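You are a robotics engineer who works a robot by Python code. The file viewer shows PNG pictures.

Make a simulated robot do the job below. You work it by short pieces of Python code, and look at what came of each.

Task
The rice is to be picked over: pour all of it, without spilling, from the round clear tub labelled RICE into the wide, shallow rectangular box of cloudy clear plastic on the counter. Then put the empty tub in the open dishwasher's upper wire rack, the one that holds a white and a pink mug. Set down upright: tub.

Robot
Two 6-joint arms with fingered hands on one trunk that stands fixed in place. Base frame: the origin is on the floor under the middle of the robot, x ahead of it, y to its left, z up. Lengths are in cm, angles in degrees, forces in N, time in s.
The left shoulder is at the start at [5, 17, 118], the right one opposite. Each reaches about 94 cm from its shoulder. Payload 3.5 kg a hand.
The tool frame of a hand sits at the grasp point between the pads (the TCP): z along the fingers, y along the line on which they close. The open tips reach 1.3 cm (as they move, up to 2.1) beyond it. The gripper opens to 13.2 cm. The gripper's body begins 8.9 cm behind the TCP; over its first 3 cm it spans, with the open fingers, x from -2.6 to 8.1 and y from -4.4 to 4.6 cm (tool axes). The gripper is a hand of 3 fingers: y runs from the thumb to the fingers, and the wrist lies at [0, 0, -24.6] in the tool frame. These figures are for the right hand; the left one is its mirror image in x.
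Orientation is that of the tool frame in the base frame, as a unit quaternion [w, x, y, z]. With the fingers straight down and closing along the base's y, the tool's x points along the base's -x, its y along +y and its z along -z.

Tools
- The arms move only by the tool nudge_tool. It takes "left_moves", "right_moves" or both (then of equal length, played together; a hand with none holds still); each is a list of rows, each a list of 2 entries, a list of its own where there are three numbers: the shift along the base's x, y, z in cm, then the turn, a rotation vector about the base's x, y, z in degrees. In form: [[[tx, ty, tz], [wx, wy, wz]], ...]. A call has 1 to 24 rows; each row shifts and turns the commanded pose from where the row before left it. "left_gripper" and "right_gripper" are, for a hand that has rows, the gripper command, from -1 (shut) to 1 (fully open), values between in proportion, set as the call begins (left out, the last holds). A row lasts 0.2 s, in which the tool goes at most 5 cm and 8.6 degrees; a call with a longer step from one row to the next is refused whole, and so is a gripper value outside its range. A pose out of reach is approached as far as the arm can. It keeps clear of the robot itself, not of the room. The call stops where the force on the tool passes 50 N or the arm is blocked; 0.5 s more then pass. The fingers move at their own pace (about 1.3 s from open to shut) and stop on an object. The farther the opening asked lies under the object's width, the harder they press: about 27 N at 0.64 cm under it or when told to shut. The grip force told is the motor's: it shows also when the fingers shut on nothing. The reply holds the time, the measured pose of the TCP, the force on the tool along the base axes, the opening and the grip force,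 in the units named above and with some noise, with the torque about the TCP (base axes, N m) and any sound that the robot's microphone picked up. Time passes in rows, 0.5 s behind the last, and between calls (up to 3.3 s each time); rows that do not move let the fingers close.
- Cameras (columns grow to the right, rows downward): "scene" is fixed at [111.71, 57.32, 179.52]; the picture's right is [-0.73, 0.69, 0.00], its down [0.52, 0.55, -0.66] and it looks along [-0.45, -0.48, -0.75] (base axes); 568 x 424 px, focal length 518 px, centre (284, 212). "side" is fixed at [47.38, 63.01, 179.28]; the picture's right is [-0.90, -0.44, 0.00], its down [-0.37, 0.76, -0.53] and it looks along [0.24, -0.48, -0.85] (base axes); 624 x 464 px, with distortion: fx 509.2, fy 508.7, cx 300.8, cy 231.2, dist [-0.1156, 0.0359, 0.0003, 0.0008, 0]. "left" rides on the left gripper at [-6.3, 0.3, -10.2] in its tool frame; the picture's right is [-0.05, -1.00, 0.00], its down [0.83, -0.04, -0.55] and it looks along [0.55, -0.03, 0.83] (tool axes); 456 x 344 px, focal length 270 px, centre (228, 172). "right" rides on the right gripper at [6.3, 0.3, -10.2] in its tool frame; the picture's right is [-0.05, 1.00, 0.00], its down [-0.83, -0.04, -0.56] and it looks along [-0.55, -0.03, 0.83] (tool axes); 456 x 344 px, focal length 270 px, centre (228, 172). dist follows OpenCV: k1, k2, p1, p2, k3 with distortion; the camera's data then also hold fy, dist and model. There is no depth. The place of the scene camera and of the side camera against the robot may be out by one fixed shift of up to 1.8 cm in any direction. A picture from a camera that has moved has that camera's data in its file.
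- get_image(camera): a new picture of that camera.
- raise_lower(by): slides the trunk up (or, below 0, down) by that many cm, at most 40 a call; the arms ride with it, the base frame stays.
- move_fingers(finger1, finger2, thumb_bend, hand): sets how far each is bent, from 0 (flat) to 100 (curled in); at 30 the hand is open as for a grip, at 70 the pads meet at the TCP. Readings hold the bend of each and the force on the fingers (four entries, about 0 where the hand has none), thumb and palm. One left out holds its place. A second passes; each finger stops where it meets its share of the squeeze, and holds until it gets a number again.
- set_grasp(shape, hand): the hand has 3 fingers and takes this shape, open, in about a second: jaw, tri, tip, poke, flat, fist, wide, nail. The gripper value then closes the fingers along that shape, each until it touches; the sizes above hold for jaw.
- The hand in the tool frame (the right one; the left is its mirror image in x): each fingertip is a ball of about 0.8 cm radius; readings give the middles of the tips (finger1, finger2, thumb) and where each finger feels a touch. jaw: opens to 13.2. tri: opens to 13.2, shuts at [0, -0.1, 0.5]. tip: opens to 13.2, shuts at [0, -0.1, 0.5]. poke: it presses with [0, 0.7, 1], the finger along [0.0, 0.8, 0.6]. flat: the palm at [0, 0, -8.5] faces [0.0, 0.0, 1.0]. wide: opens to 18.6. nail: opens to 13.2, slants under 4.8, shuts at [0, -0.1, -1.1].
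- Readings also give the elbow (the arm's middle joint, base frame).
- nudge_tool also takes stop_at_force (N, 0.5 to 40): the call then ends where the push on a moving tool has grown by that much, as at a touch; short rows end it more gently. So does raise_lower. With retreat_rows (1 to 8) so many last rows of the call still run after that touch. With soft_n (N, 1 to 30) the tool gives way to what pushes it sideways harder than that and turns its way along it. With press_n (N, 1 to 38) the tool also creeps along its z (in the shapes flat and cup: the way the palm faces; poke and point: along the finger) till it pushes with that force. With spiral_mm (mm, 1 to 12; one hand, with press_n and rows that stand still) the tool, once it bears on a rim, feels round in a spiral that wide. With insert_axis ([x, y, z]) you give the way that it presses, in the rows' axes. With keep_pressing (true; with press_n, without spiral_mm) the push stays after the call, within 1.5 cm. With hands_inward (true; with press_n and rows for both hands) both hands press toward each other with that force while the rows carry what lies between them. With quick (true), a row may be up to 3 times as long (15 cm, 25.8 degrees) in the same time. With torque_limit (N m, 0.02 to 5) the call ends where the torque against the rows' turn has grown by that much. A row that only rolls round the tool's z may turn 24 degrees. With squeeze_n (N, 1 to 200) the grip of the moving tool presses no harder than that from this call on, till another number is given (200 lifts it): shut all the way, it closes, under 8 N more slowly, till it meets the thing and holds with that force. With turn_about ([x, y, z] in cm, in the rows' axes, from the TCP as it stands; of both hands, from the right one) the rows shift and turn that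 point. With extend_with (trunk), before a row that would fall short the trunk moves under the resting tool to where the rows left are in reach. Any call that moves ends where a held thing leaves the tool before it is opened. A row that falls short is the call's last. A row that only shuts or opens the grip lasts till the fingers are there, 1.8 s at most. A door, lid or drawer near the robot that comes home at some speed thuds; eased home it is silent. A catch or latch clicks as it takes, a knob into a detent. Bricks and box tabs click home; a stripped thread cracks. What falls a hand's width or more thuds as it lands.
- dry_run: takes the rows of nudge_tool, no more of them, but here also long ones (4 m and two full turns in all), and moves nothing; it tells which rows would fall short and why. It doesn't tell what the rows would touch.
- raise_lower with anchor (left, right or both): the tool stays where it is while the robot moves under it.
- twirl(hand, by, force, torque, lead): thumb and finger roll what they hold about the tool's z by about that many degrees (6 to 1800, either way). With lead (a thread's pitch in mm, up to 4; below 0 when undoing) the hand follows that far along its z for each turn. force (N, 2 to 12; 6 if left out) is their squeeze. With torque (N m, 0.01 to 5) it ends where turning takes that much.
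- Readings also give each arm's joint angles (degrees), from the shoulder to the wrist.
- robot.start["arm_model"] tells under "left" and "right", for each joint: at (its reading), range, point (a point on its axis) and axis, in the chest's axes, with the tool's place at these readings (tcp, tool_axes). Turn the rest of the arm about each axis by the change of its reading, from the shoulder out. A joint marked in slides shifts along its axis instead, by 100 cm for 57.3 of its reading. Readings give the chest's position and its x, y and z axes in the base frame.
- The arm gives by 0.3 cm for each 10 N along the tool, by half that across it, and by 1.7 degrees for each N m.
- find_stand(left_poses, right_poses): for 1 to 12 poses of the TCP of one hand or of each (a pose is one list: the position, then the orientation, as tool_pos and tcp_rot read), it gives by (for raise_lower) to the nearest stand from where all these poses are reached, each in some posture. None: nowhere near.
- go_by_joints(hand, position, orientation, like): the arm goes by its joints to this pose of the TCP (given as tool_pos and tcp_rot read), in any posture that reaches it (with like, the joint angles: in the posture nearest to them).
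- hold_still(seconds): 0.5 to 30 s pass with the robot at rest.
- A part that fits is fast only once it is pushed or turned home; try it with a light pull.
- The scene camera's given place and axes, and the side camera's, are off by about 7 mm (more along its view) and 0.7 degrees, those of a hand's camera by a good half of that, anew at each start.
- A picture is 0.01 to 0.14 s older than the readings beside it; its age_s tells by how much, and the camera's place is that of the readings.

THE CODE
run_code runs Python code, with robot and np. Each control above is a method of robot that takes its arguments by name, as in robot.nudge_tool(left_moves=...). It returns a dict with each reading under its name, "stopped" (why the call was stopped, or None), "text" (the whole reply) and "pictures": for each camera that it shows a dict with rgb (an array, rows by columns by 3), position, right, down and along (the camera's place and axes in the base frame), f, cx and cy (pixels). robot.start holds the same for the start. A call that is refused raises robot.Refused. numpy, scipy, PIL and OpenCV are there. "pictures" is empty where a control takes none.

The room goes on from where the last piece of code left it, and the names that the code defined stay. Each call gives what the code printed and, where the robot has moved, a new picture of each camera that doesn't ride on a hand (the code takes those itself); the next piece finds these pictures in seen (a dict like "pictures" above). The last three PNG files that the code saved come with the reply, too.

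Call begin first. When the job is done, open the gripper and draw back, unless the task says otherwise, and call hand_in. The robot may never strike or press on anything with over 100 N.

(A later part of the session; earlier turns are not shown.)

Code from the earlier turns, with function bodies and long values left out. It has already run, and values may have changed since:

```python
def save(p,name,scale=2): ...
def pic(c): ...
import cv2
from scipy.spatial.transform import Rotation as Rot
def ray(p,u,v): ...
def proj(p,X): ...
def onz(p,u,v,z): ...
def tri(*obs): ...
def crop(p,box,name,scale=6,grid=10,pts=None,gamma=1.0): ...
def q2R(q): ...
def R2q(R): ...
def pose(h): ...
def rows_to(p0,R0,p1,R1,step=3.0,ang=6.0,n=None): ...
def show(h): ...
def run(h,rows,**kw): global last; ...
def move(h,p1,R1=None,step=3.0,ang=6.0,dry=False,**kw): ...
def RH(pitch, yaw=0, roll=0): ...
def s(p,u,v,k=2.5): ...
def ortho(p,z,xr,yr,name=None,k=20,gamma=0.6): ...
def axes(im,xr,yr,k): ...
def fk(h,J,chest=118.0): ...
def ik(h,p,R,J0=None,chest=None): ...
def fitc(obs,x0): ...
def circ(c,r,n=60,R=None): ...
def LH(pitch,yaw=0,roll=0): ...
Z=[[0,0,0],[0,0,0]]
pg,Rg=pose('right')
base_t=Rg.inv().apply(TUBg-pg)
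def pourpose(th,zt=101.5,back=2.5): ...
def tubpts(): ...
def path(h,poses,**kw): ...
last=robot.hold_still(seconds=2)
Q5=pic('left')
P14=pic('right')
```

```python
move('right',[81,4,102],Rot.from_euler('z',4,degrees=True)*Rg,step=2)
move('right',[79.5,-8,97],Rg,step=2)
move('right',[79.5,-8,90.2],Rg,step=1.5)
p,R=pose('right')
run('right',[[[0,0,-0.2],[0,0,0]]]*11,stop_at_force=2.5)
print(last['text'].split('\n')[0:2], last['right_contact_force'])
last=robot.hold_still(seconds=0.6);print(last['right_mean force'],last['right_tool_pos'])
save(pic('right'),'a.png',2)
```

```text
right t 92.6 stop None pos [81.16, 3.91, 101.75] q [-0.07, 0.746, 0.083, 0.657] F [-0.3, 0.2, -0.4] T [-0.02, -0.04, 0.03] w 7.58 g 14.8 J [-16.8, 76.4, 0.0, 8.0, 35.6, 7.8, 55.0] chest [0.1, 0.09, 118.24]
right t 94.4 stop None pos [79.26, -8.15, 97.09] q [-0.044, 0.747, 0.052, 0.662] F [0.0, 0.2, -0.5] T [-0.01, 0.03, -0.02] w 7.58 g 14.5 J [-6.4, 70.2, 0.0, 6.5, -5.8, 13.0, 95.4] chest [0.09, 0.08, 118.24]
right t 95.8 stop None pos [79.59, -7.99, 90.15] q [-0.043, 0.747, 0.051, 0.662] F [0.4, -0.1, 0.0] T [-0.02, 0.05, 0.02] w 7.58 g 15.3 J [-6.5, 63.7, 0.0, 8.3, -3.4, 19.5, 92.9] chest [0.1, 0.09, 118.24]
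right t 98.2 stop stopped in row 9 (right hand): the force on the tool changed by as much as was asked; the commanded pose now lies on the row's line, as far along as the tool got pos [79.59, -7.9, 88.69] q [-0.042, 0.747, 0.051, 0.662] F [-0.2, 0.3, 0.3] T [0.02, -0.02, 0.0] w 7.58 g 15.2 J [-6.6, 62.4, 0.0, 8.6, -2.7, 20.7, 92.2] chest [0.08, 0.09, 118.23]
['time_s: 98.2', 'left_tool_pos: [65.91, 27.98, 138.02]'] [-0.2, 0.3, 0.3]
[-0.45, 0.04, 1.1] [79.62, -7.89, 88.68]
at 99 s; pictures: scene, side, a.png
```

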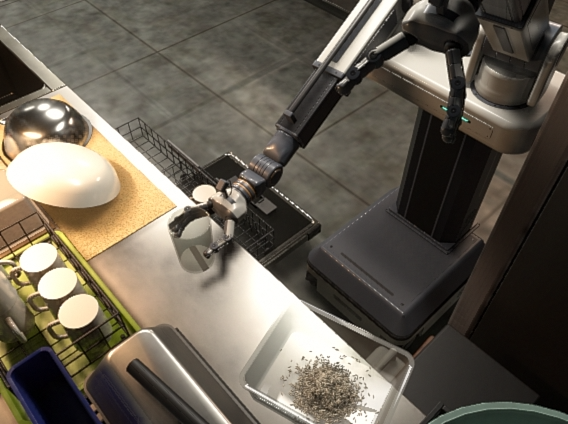

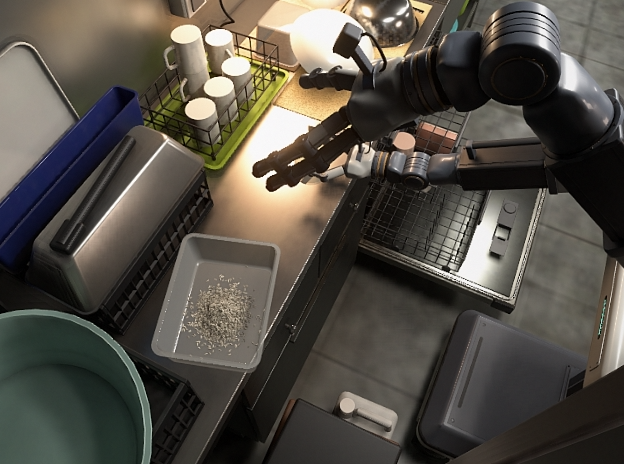

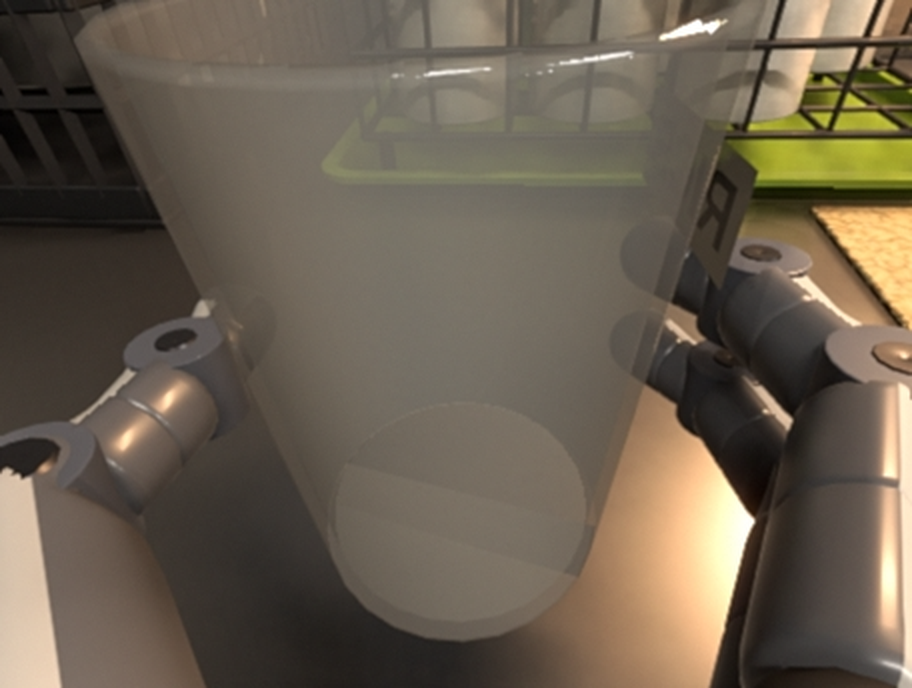

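```python
p,R=pose('right');TUB2=p+R.apply(base_t);print('tub',TUB2)
run('right',[Z]*6,right_gripper=1)
move('right',p+[-2,0,10],R,step=1.5)
RT=RH(62,3);zt=RT.apply([0,0,1])
print(ik('right',TUB2+[0,0,8.3],RT),ik('right',TUB2+[-2,0,19],RT))
move('right',TUB2+[-2,0,19],RT,step=1.5,ang=5)
P15=pic('right')
pts=np.r_[circ(TUB2+[0,0,12.9],4.35),circ(TUB2,3.9)]
crop(P15,(0,0,456,344),'a.png',2.5,grid=50,pts=proj(P15,pts),gamma=0.8)
```

```text
tub [79.56 -7.57 82.11]
right t 101.4 stop None pos [79.64, -7.89, 88.65] q [-0.042, 0.748, 0.05, 0.661] F [0.3, 0.0, 0.1] T [0.0, -0.01, -0.01] w 13.12 g 0.0 J [-6.6, 62.4, 0.0, 8.6, -2.7, 20.7, 92.3] chest [0.09, 0.09, 118.24]
right t 103.2 stop None pos [77.54, -7.92, 98.75] q [-0.043, 0.747, 0.052, 0.662] F [0.4, -0.2, -0.7] T [0.03, -0.01, -0.04] w 13.12 g 0.2 J [-6.9, 71.3, 0.0, 5.3, -3.6, 11.7, 93.3] chest [0.08, 0.09, 118.24]
(array([ -8. ,  84.4,   0. ,  12.6,  -2.8, -56.6,  95.9]), True) (array([ -8.2,  94.2,   0. ,  11.4,  -2.7, -66.3,  95.7]), True)
right t 106.2 stop None pos [77.52, -7.44, 101.07] q [-0.007, 0.97, 0.026, 0.242] F [0.5, 0.5, 0.1] T [0.0, 0.01, 0.01] w 13.12 g 0.1 J [-8.3, 94.5, 0.0, 11.3, -2.6, -66.4, 95.6] chest [0.1, 0.09, 118.24]
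at 106 s; pictures: scene, side, a.png
```

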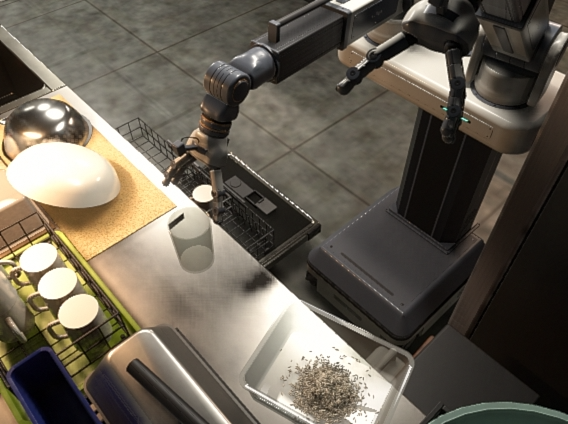

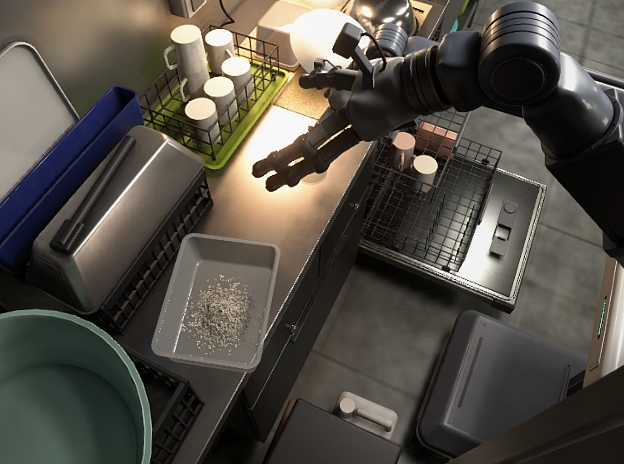

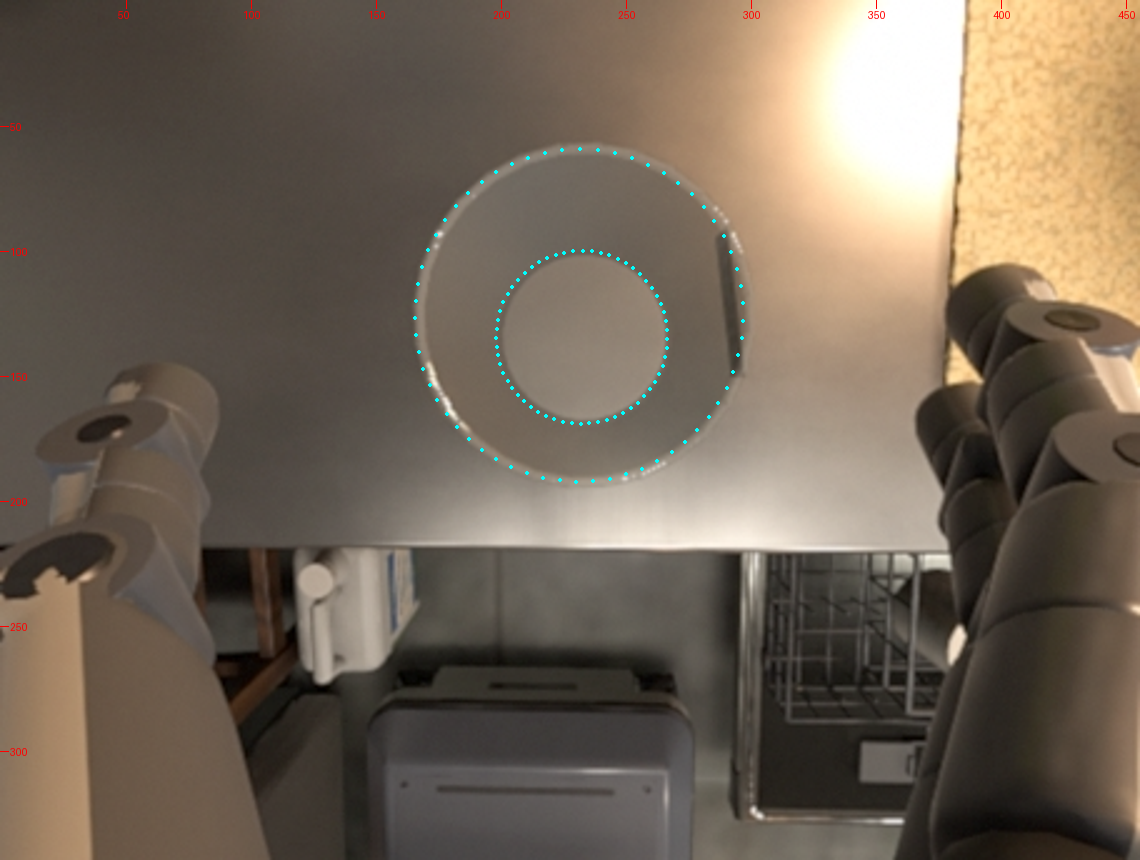

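```python
G2=TUB2+[-0.15,-0.35,8.3]
move('right',G2+[-0.5,0,6],RT,step=1.5)
move('right',G2,RT,step=1.0,stop_at_force=3)
P16=pic('right')
crop(P16,(0,0,456,344),'a.png',2.5,grid=50,pts=proj(P16,pts),gamma=0.8)
crop(pic('scene'),(130,130,290,290),'b.png',6)
```

```text
right t 107.4 stop None pos [79.0, -7.98, 96.58] q [-0.007, 0.97, 0.026, 0.243] F [-0.3, -0.5, 0.7] T [0.04, 0.01, -0.01] w 13.12 g 0.0 J [-7.7, 90.1, 0.0, 11.9, -2.4, -62.0, 95.2] chest [0.11, 0.09, 118.24]
right t 110.5 stop None pos [79.29, -8.04, 90.5] q [-0.007, 0.97, 0.026, 0.243] F [0.2, -0.1, 0.2] T [0.0, 0.01, -0.01] w 13.12 g 0.1 J [-7.6, 84.5, 0.0, 12.3, -2.5, -56.4, 95.4] chest [0.1, 0.1, 118.24]
at 111 s; pictures: scene, side, a.png, b.png
```

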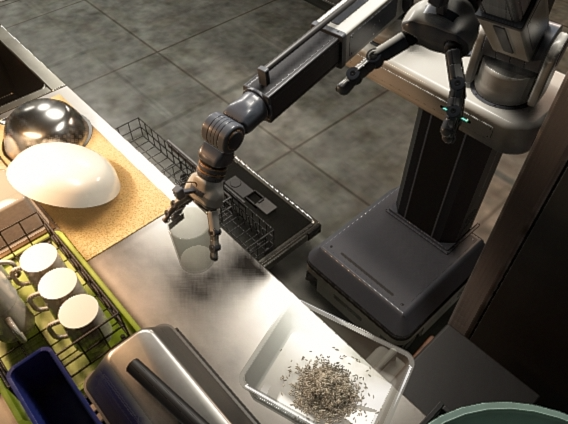

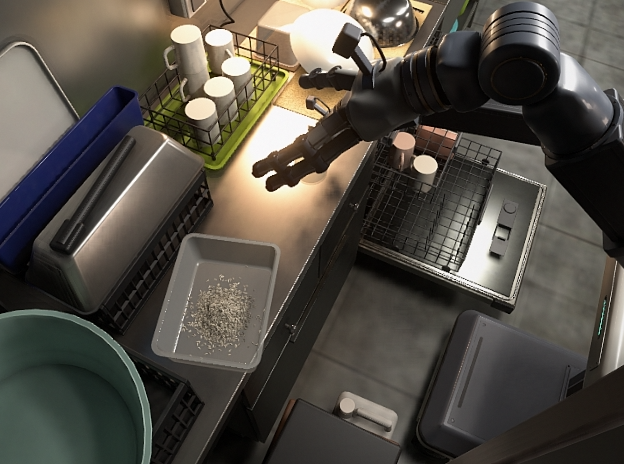

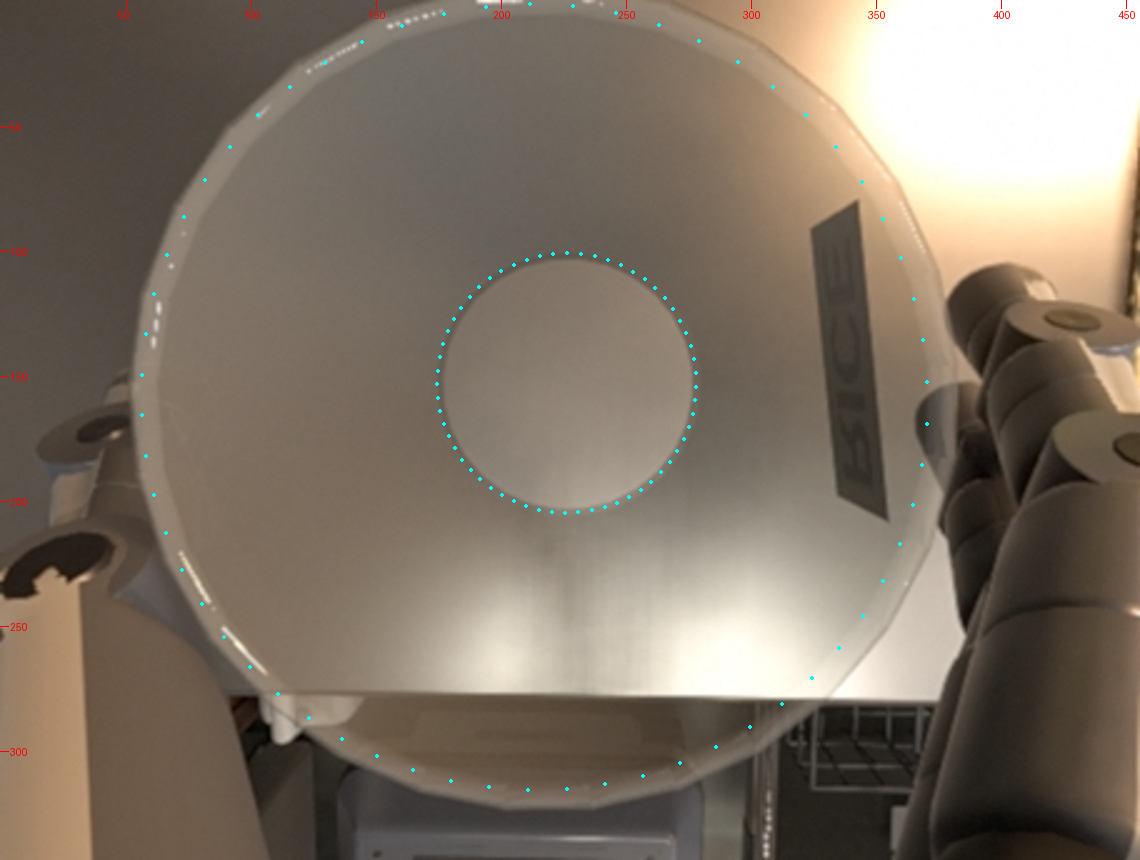

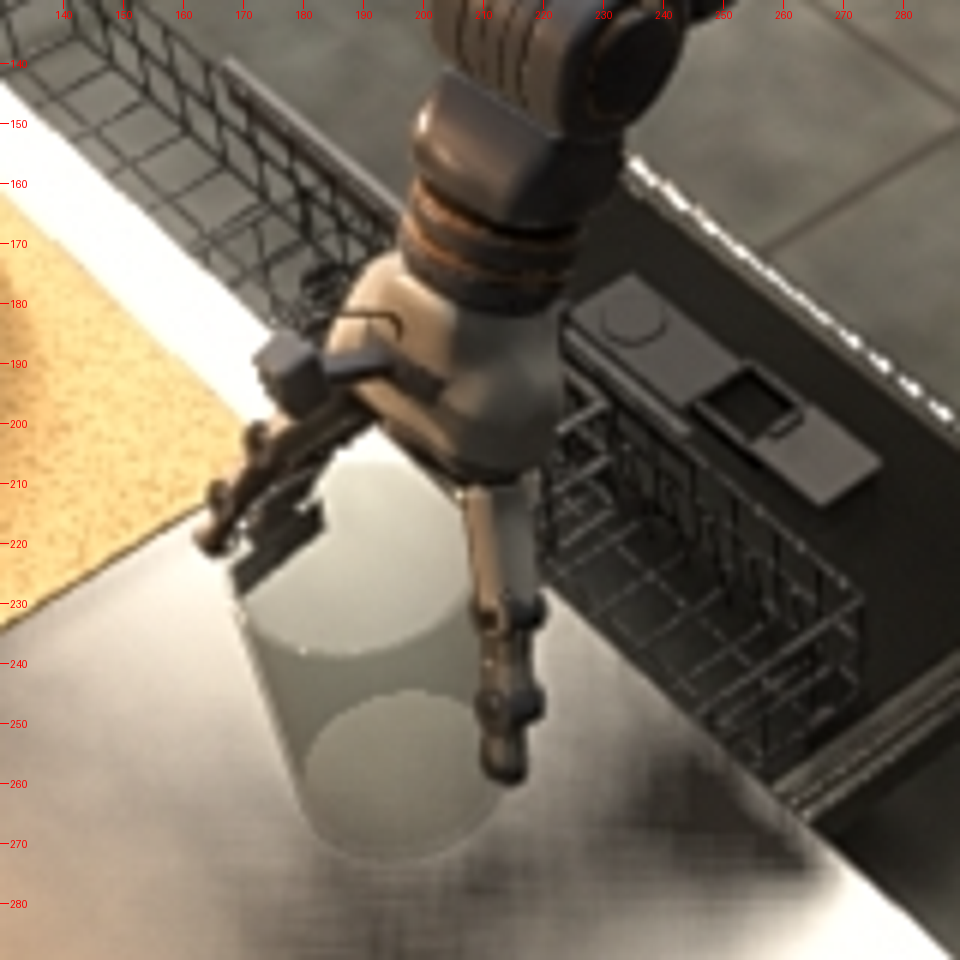

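```python
run('right',[Z]*8,right_gripper=-1,squeeze_n=12)
print(last['right_finger forces'],last['right_fingertips'],last['right_touch'])
pg2,Rg2=pose('right')
P17=pic('right')
crop(P17,(0,0,456,344),'a.png',2,grid=50,pts=proj(P17,pts),gamma=0.8)
base_t=Rg2.inv().apply(TUB2-pg2);axis_t=Rg2.inv().apply([0,0,1]);rim_t=base_t+12.9*axis_t
move('right',pg2+[0,0,6],Rg2,step=1)
last=robot.hold_still(seconds=0.6);print(last['right_mean force'])
P18=pic('right')
crop(P18,(0,0,456,344),'b.png',2,grid=50,pts=proj(P18,tubpts()),gamma=0.8)
crop(pic('scene'),(130,120,290,290),'c.png',5)
```

```text
right t 114.1 stop None pos [79.31, -8.08, 90.47] q [-0.007, 0.97, 0.026, 0.243] F [-0.5, 0.3, 0.6] T [-0.03, 0.01, -0.03] w 7.58 g 11.9 J [-7.6, 84.5, 0.0, 12.3, -2.6, -56.4, 95.4] chest [0.1, 0.1, 118.24]
[6.5, 5.9, 0.0, 0.0, 12.3, 0.0] [[1.19, 4.53, 0.51], [-1.19, 4.41, 0.51], [0.03, -4.86, 0.43]] [[0.94, 4.03, 0.45], [-1.04, 3.92, 0.68], [-0.08, -4.41, -0.59]]
right t 115.8 stop None pos [79.21, -7.9, 96.32] q [-0.007, 0.97, 0.026, 0.243] F [0.0, 0.2, 0.1] T [0.0, 0.02, 0.01] w 7.6 g 12.3 J [-7.7, 89.9, 0.0, 12.2, -2.4, -61.8, 95.2] chest [0.11, 0.1, 118.24]
[-0.08, -0.07, -0.65]
at 116 s; pictures: scene, side, a.png, b.png, c.png
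```

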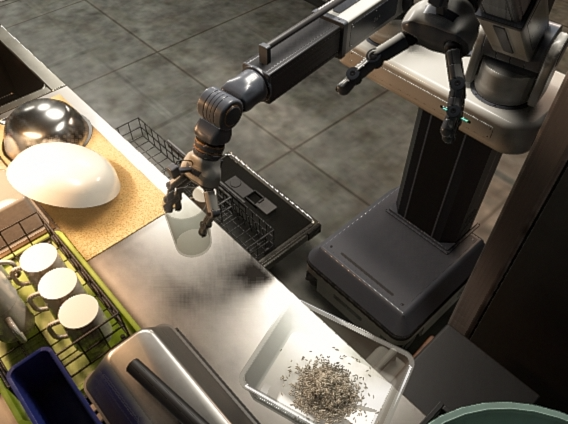

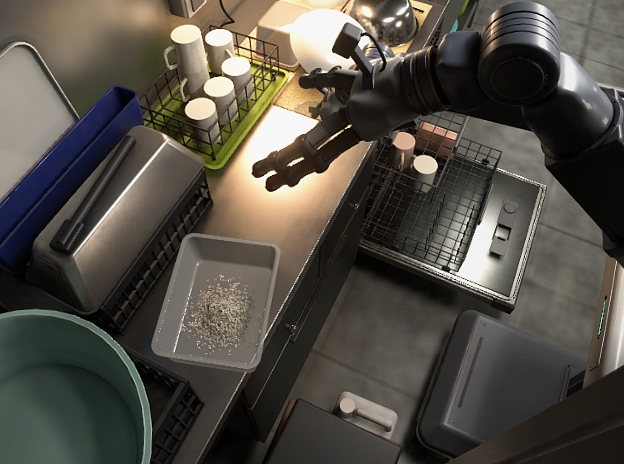

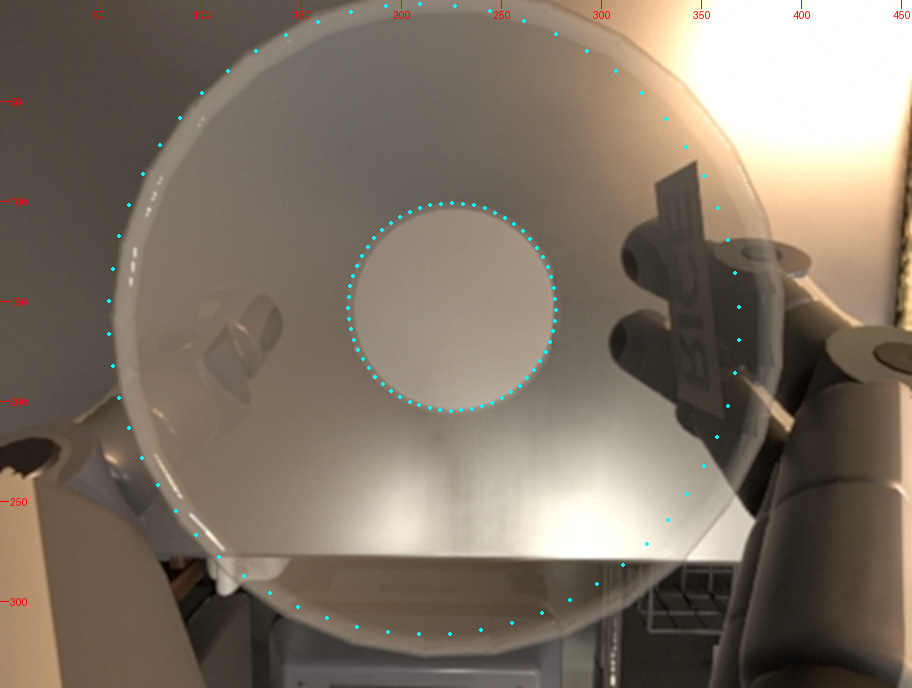

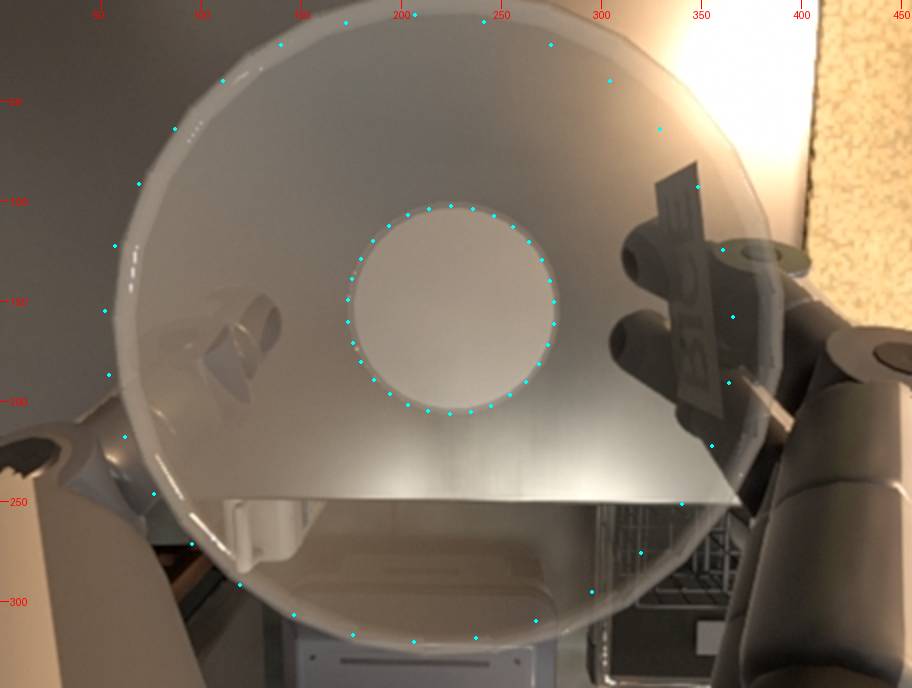

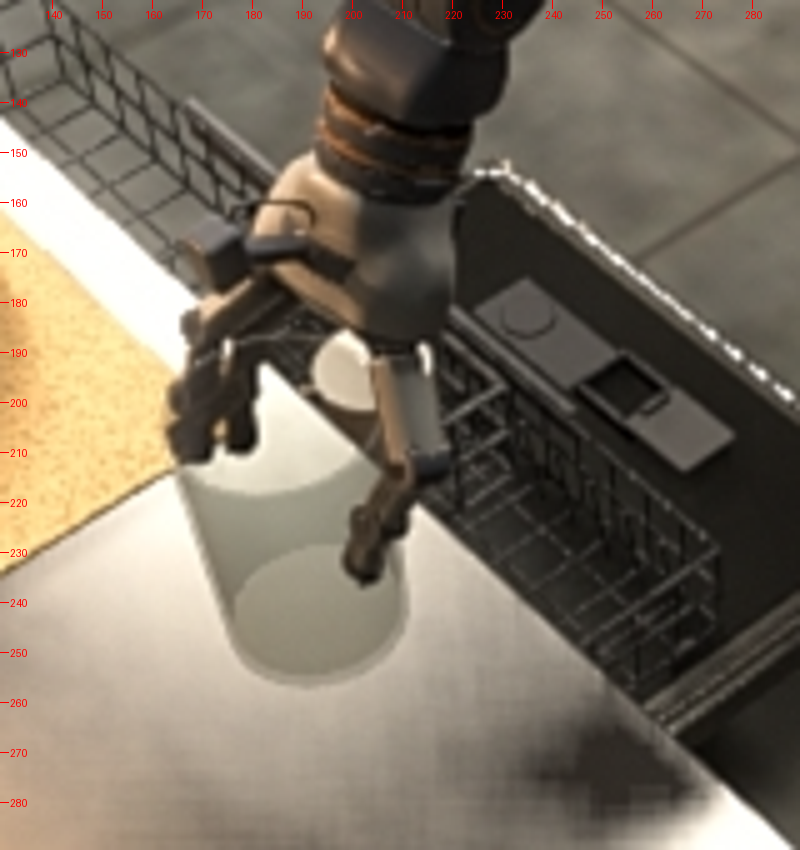

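```python
RP=Rot.from_euler('z',-3,degrees=True)*Rg2
TGT=np.array([57.5,-59.9,53.0])
def tcp_for(base,R): return np.array(base)-R.apply(base_t)
for b in ([63,-25,89],TGT+[0,0,30]):print(ik('right',tcp_for(b,RP),RP))
for b in (TGT+[0,0,30],TGT+[0,0,12],TGT+[0,0,-1]):print(ik('right',tcp_for(b,RP),RP,chest=108.3))
move('right',tcp_for([63,-25,89],RP),RP,step=2)
move('right',tcp_for(TGT+[0,0,30],RP),RP,step=2.2)
last=robot.raise_lower(by=-10,anchor='right');show('right');show('left')
move('right',tcp_for(TGT+[0,0,24],RP),RP,step=2)
P19=pic('right')
crop(P19,(0,0,456,344),'a.png',2.5,grid=50,pts=proj(P19,circ(TGT,3.9)),gamma=0.7)
```

```text
(array([ 10.5,  90.9,   0. ,   2.8,   5.6, -63.3,  78.2]), True)
(array([ 46.9,  84.9,   0. ,  10.2,  22.1, -66.6,  37.5]), True)
(array([ 46.9,  94.5,   0. ,  10.1,  20.9, -75.5,  41.2]), True)
(array([ 46.9,  77.4,   0. ,  10.9,  23.6, -59.6,  34.2]), True)
(array([ 46.9,  66.1,   0. ,  13.2,  27. , -49.4,  28.3]), True)
right t 119.5 stop None pos [62.82, -25.55, 97.37] q [0.0, 0.97, 0.0, 0.242] F [-0.3, 0.3, -0.5] T [-0.01, -0.01, -0.02] w 7.6 g 11.8 J [10.4, 91.1, 0.0, 2.8, 5.4, -63.6, 78.3] chest [0.09, 0.07, 118.24]
right t 124.0 stop None pos [57.14, -60.43, 91.39] q [0.001, 0.97, -0.001, 0.242] F [-0.2, 0.0, 0.1] T [0.01, 0.01, -0.01] w 7.6 g 12.3 J [46.8, 85.3, 0.0, 10.1, 21.8, -66.8, 37.8] chest [0.1, -0.15, 118.28]
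right t 126.2 stop None pos [57.32, -60.37, 91.55] q [0.0, 0.97, 0.0, 0.242] F [0.6, -0.6, -1.0] T [0.01, -0.02, -0.02] w 7.59 g 11.8 J [46.8, 95.1, 0.0, 10.1, 20.6, -75.9, 41.5] chest [0.14, 0.04, 108.13]
left t 126.2 stop None pos [65.94, 27.9, 128.13] q [0.457, -0.078, 0.885, 0.043] F [-0.2, -0.3, 0.4] T [-0.01, -0.01, -0.03] w 13.21 g 0.0 J [10.2, 129.4, 0.0, 6.9, -0.1, -74.8, 89.8] chest [0.14, 0.04, 108.13]
right t 127.4 stop None pos [57.34, -60.32, 85.11] q [0.0, 0.97, 0.001, 0.242] F [0.1, -0.4, -0.7] T [0.0, 0.01, 0.02] w 7.59 g 11.7 J [46.9, 89.0, 0.0, 9.9, 21.3, -70.3, 39.2] chest [0.15, 0.03, 108.13]
at 127 s; pictures: scene, side, a.png
```

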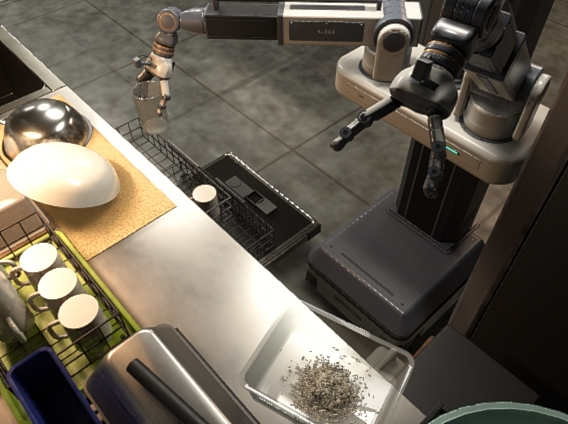

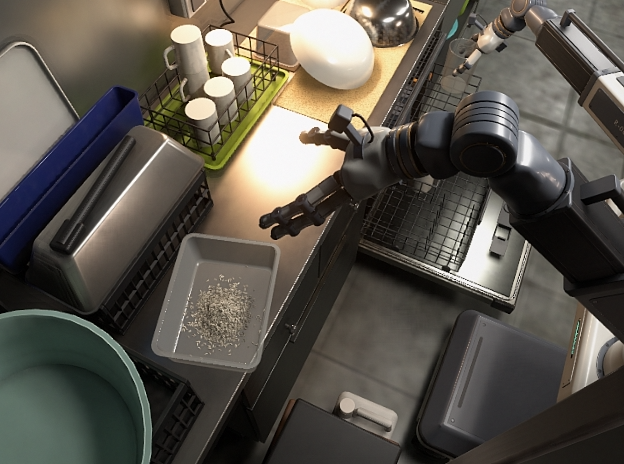

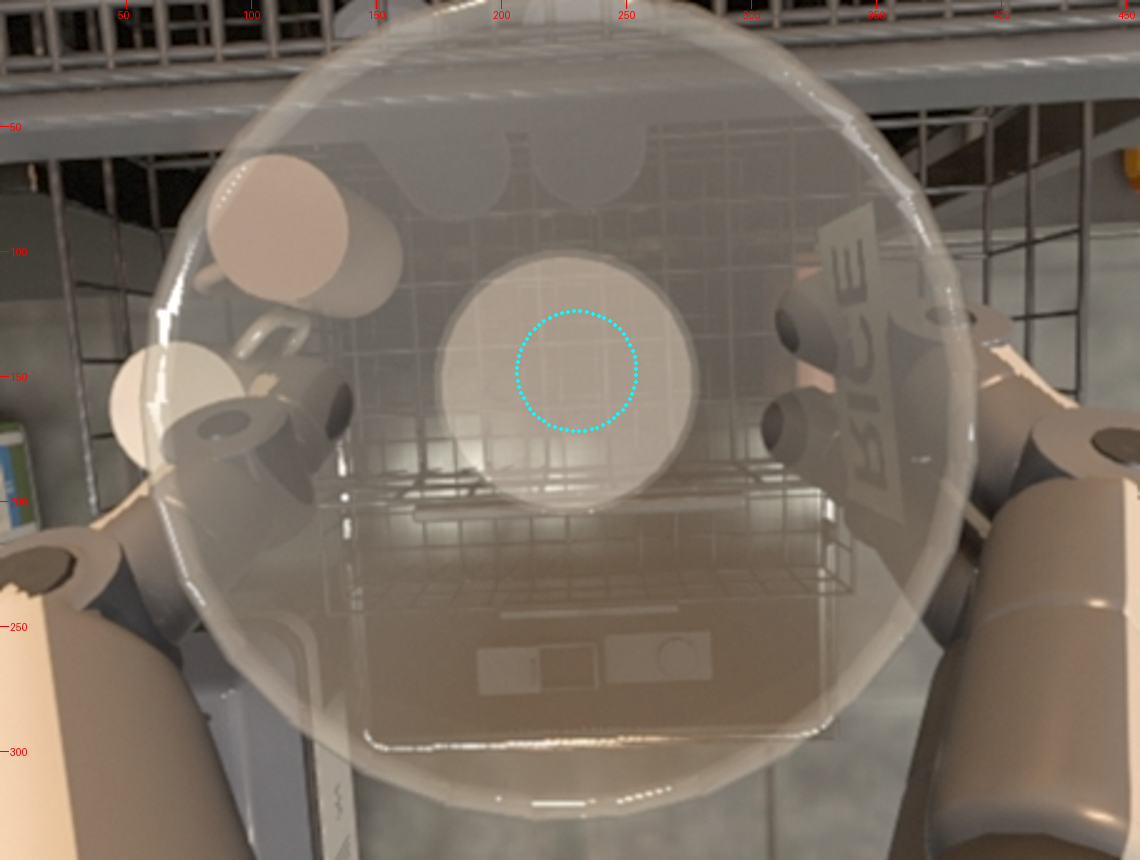

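```python
print(proj(P19,[[65.42,-45.59,62.68],[56.44,-39.56,62.53],[50.27,-51.14,61.72]])*2.5)
move('right',tcp_for(TGT+[0,0,12],RP),RP,step=1.5)
move('right',tcp_for(TGT+[0,0,4],RP),RP,step=1.0,stop_at_force=3)
P20=pic('right')
def enh(p):
    a=np.asarray(p['rgb']).astype(np.float32);b=cv2.GaussianBlur(a,(0,0),6);c=cv2.GaussianBlur(a,(0,0),0.8)
    q=dict(p);q['rgb']=np.clip(b+4*(c-b),0,255).astype(np.uint8);return q
grid=[[x,y,53] for x in (51,55.2,59.4,63.5) for y in (-53.8,-57.8,-61.9,-66)]
crop(enh(P20),(0,0,456,344),'a.png',2.5,grid=50,pts=proj(P20,grid),gamma=0.8)
crop(pic('scene'),(100,60,260,230),'b.png',6,gamma=0.7)
```

```text
[[282.   228.66]
 [184.71 410.94]
 [416.3  514.64]]
right t 129.7 stop None pos [56.98, -60.65, 73.51] q [0.0, 0.97, 0.0, 0.244] F [0.9, 0.5, -0.7] T [0.03, 0.03, 0.0] w 7.59 g 11.5 J [47.2, 77.8, 0.0, 10.7, 23.7, -59.9, 34.1] chest [0.15, 0.04, 108.13]
right t 133.3 stop None pos [57.47, -60.24, 65.28] q [0.0, 0.97, 0.0, 0.244] F [0.3, 0.5, -0.5] T [-0.01, 0.0, -0.02] w 7.59 g 11.9 J [46.6, 70.5, 0.0, 12.0, 25.6, -53.1, 31.0] chest [0.15, 0.04, 108.13]
at 133 s; pictures: scene, side, a.png, b.png
```

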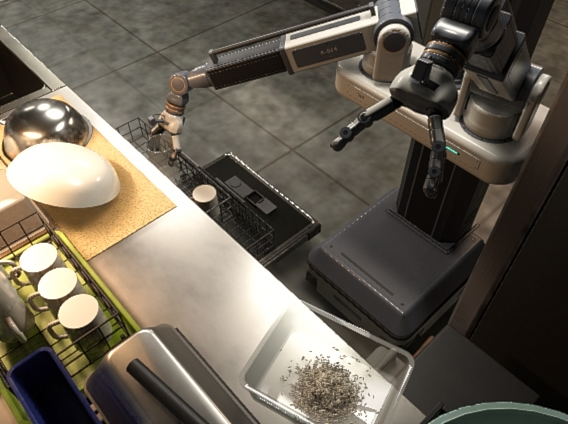

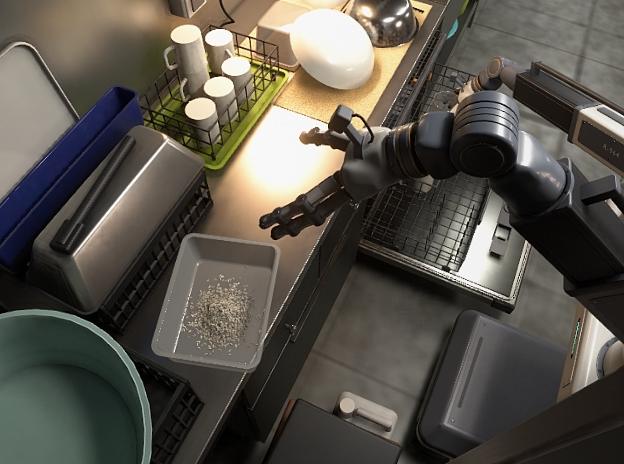

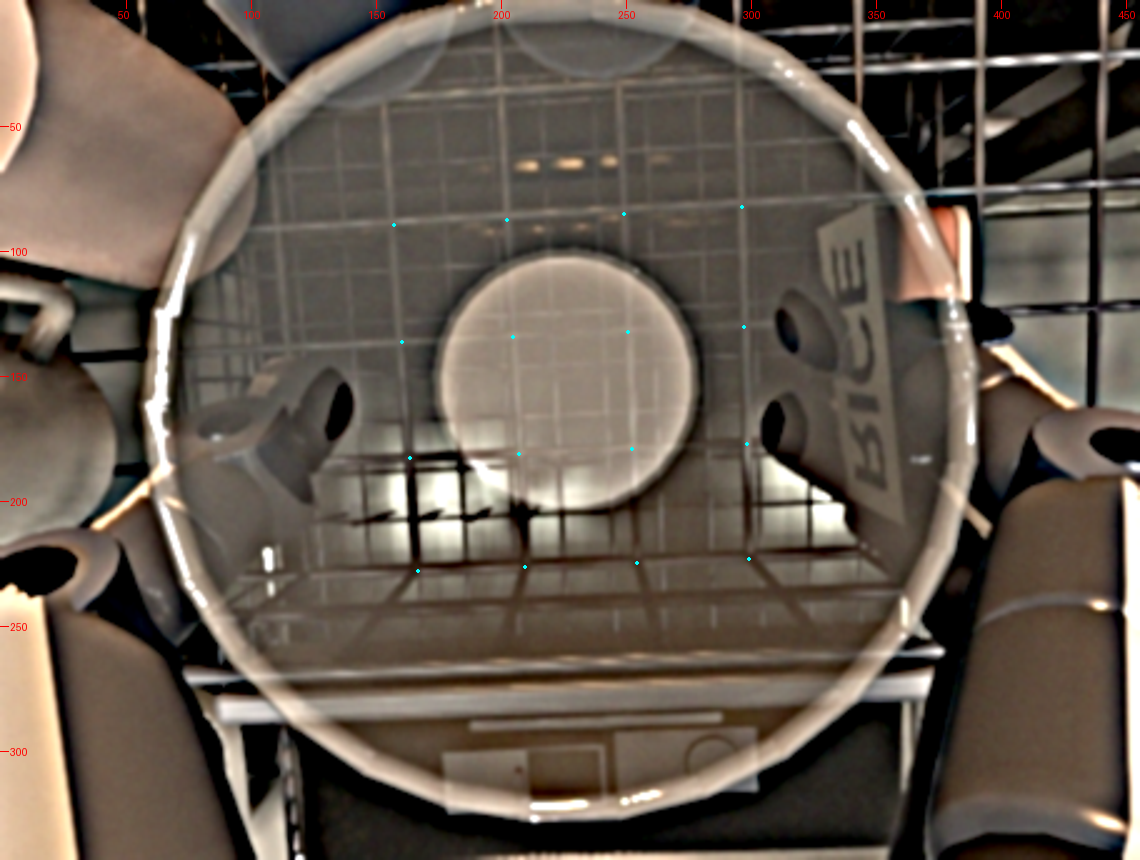

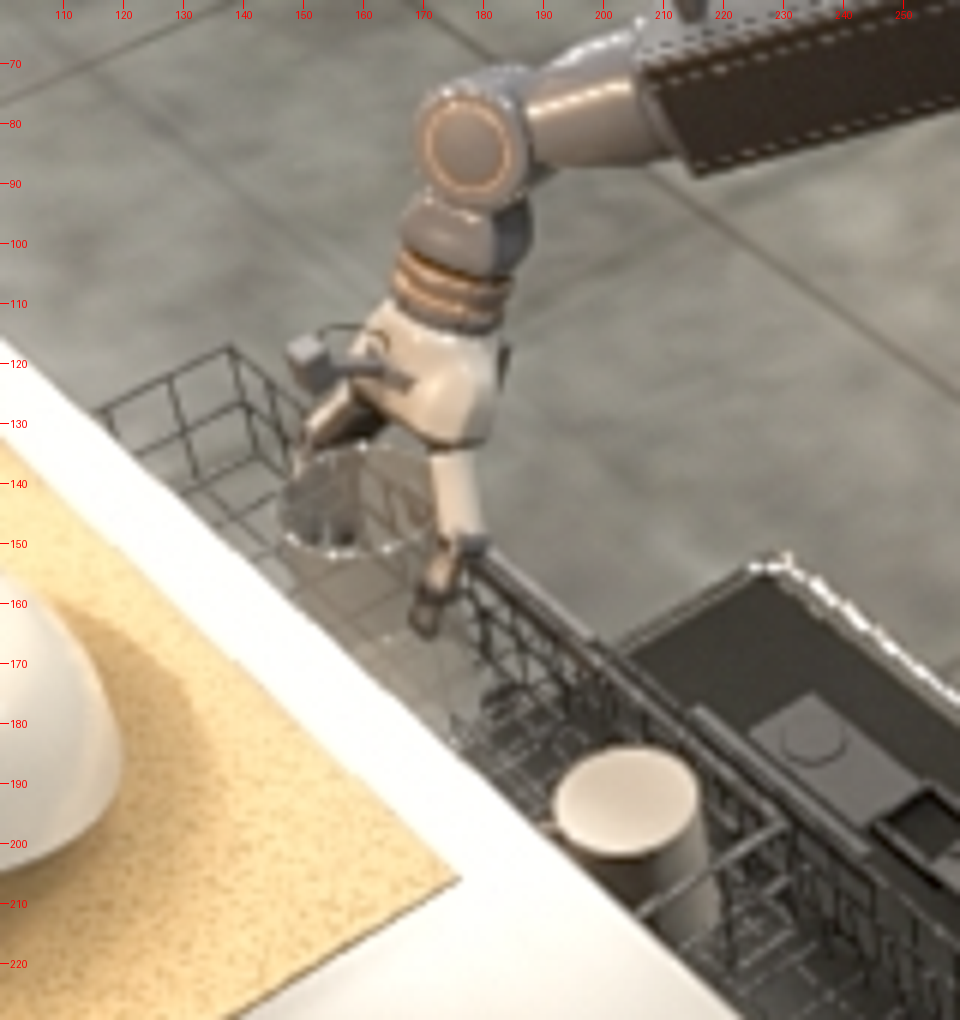

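```python
move('right',tcp_for(TGT+[-0.1,0,1.5],RP),RP,step=0.5,stop_at_force=3)
if not last['stopped']:
    run('right',[[[0,0,-0.15],[0,0,0]]]*18,stop_at_force=2.0)
last=robot.hold_still(seconds=0.8);print(last['right_mean force'],last['right_tool_pos'],last['right_ft_torque'])
p,R=pose('right');TUB3=p+R.apply(base_t);print('base',TUB3)
P21=pic('right')
crop(enh(P21),(0,0,456,344),'a.png',2.5,grid=50,pts=proj(P21,grid),gamma=0.8)
```

```text
right t 134.8 stop None pos [56.98, -60.43, 62.98] q [0.0, 0.97, 0.0, 0.244] F [0.1, 0.0, -1.0] T [-0.01, -0.05, 0.02] w 7.59 g 12.7 J [47.1, 68.5, 0.0, 12.4, 26.4, -51.4, 29.3] chest [0.15, 0.04, 108.13]
right t 137.2 stop stopped in row 9 (right hand): the force on the tool changed by as much as was asked; the commanded pose now lies on the row's line, as far along as the tool got pos [56.98, -60.27, 61.78] q [0.0, 0.97, 0.0, 0.243] F [0.1, 0.4, -0.2] T [0.0, 0.0, -0.01] w 7.59 g 12.1 J [47.1, 67.5, 0.0, 12.6, 26.7, -50.6, 28.8] chest [0.15, 0.04, 108.13]
[-0.25, 0.24, -0.36] [57.0, -60.27, 61.79] [-0.01, 0.02, 0.02]
base [ 57.31 -59.78  53.43]
at 138 s; pictures: scene, side, a.png
```

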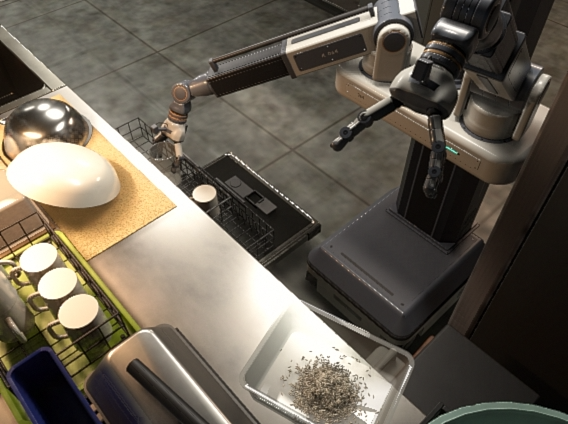

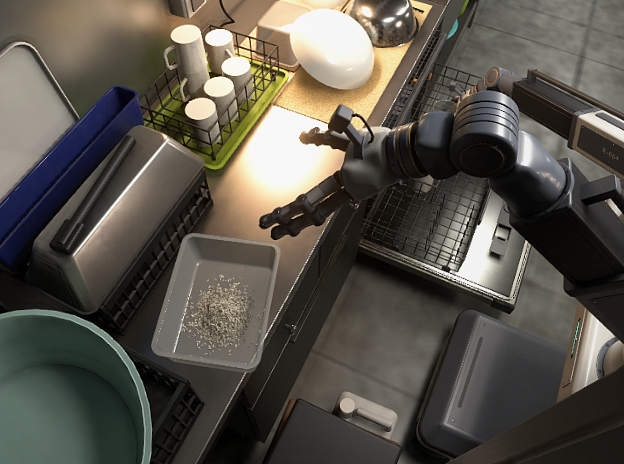

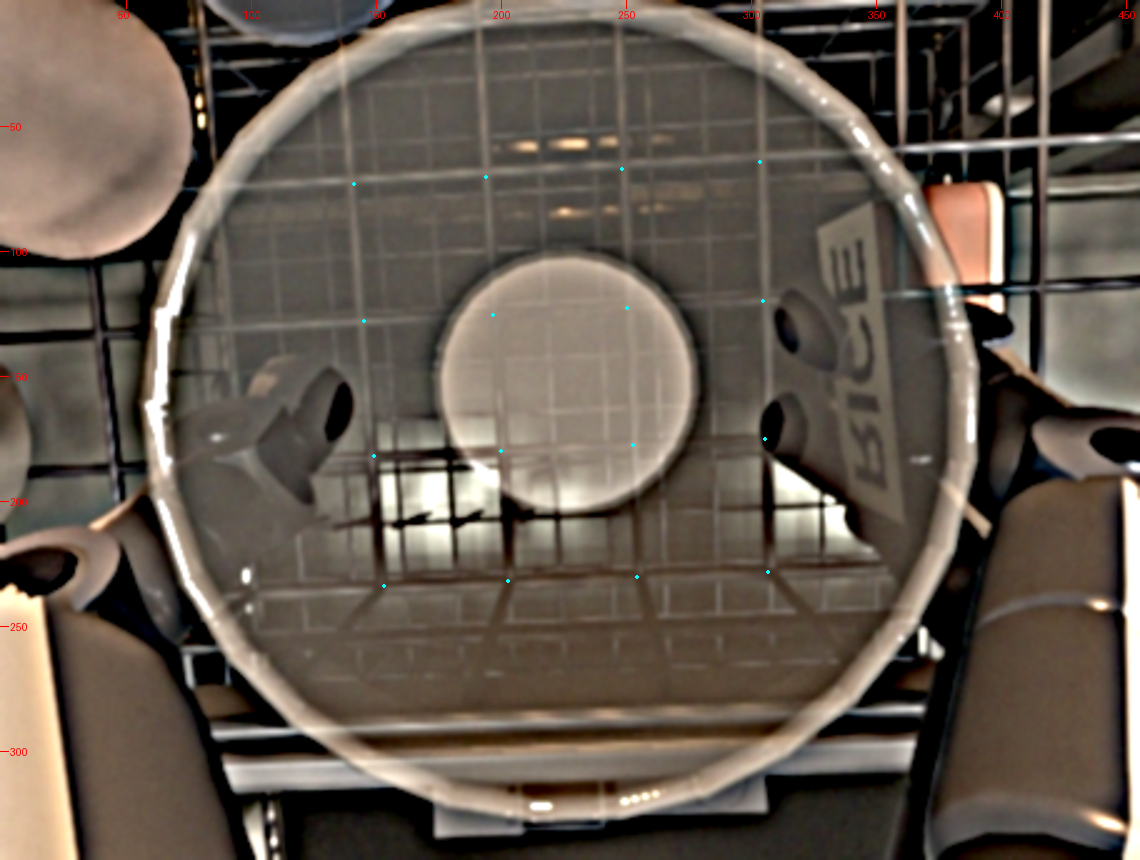

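```python
run('right',[[[0,0,-0.05],[0,0,0]]]*2+[Z]*3);print(last['right_mean force'])
run('right',[Z]*5,right_gripper=0.5)
run('right',[Z]*4,right_gripper=1)
print(last['right_finger forces'])
P22=pic('right')
crop(P22,(0,0,456,344),'a.png',2.5,grid=50,pts=proj(P22,np.r_[circ(TUB3,3.9),circ(TUB3+[0,0,12.9],4.45)]),gamma=0.8)
```

```text
right t 139.1 stop None pos [57.02, -60.25, 61.73] q [0.001, 0.97, 0.0, 0.244] F [-0.4, 0.1, 2.1] T [-0.1, -0.01, 0.01] w 7.56 g 12.1 J [47.0, 67.4, 0.0, 12.6, 26.6, -50.4, 28.8] chest [0.14, 0.05, 108.13]
[0.28, 0.43, 1.71]
right t 141.3 stop None pos [56.97, -60.3, 61.64] q [0.0, 0.97, 0.0, 0.245] F [0.2, 0.2, 0.2] T [0.0, -0.01, 0.0] w 9.74 g 0.1 J [47.0, 67.4, 0.0, 12.6, 26.7, -50.5, 28.8] chest [0.14, 0.04, 108.13]
right t 142.9 stop None pos [56.97, -60.29, 61.64] q [0.0, 0.97, 0.0, 0.245] F [-0.8, -0.1, -0.4] T [-0.02, 0.05, 0.01] w 13.19 g 0.2 J [47.0, 67.4, 0.0, 12.6, 26.7, -50.5, 28.8] chest [0.14, 0.04, 108.13]
[0.0, 0.0, 0.0, 0.0, 0.0, 0.1]
at 143 s; pictures: scene, side, a.png
```

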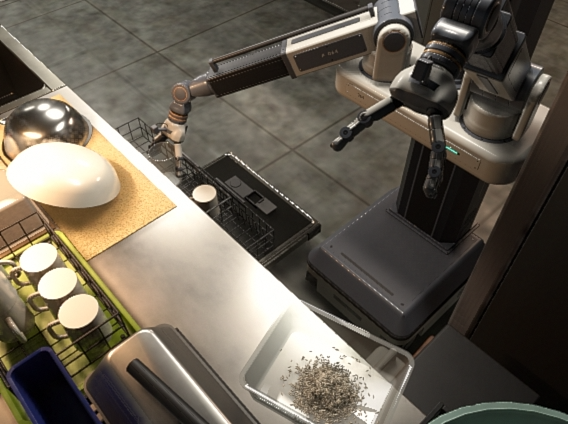

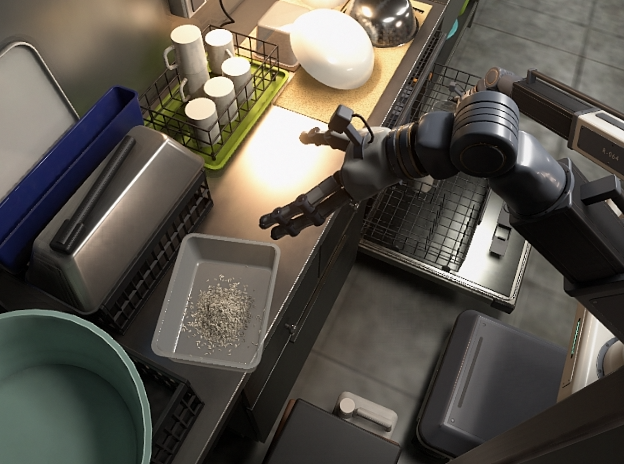

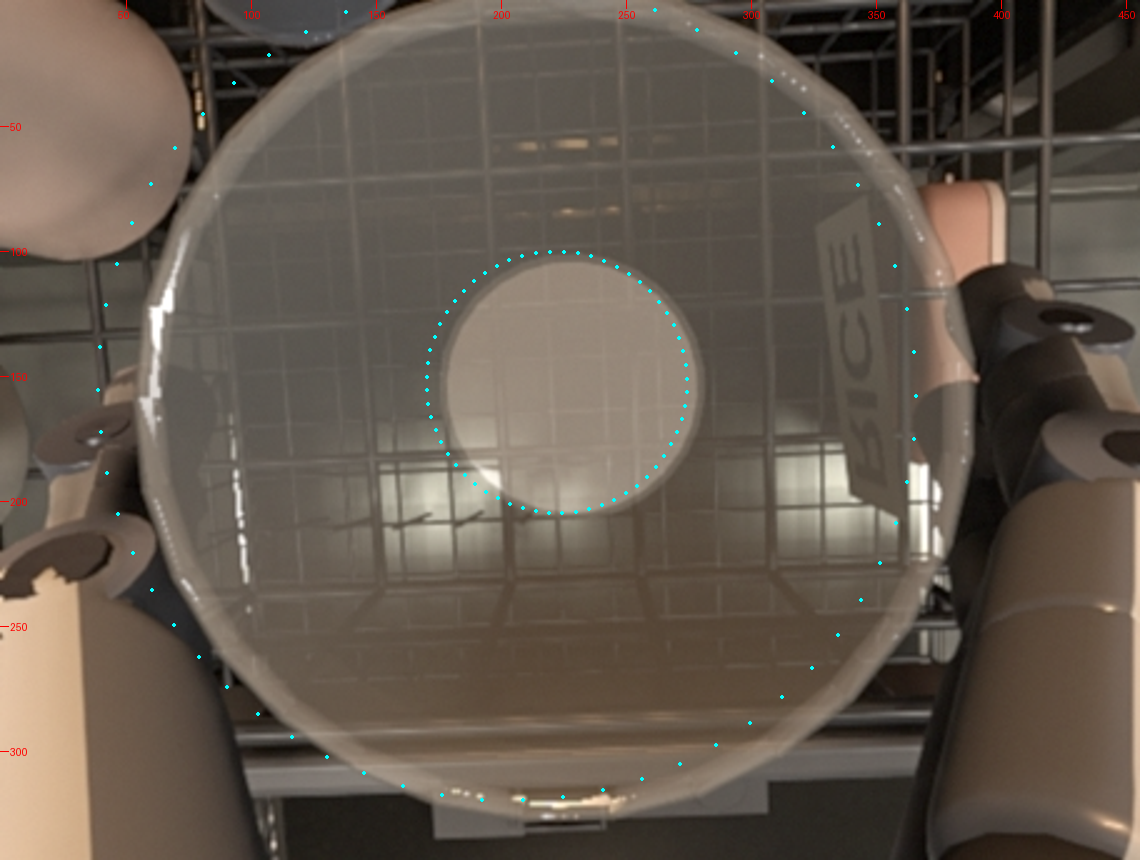

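```python
p,R=pose('right')
move('right',p+[-1.5,0,10],R,step=1.0)
move('right',[52,-60,88],RH(57),step=2)
last=robot.raise_lower(by=10);show('right')
last=robot.hold_still(seconds=2)
P23=pic('right')
T4=TUB3+[0,-0.4,0]
crop(P23,(60,0,400,240),'a.png',3.3,grid=50,pts=proj(P23,np.r_[circ(T4,3.9,16),circ(T4+[0,0,12.9],4.45,16)]),gamma=0.7)
Q6=pic('left');crop(Q6,(60,60,400,300),'b.png',3.5,grid=50)
crop(pic('side'),(120,60,520,400),'c.png',3,grid=50,gamma=0.8)
```

```text
right t 145.5 stop None pos [55.53, -60.47, 71.67] q [0.0, 0.97, 0.0, 0.245] F [-0.3, 0.8, -0.2] T [0.01, -0.02, -0.01] w 13.19 g 0.0 J [48.2, 75.9, 0.0, 10.3, 24.4, -58.6, 32.1] chest [0.14, 0.04, 108.13]
right t 147.7 stop None pos [51.83, -60.08, 88.09] q [0.0, 0.96, 0.001, 0.281] F [-0.1, 0.1, 0.2] T [-0.03, 0.03, -0.01] w 13.19 g 0.0 J [52.0, 90.8, 0.0, 7.2, 26.8, -71.3, 33.6] chest [0.13, 0.05, 108.13]
right t 149.5 stop None pos [52.0, -59.95, 97.87] q [-0.001, 0.96, 0.001, 0.282] F [0.1, 0.8, 0.5] T [0.01, 0.0, 0.0] w 13.19 g 0.0 J [52.0, 90.7, 0.0, 7.2, 26.9, -71.3, 33.5] chest [0.04, 0.02, 118.03]
at 152 s; pictures: scene, side, a.png, b.png, c.png
```

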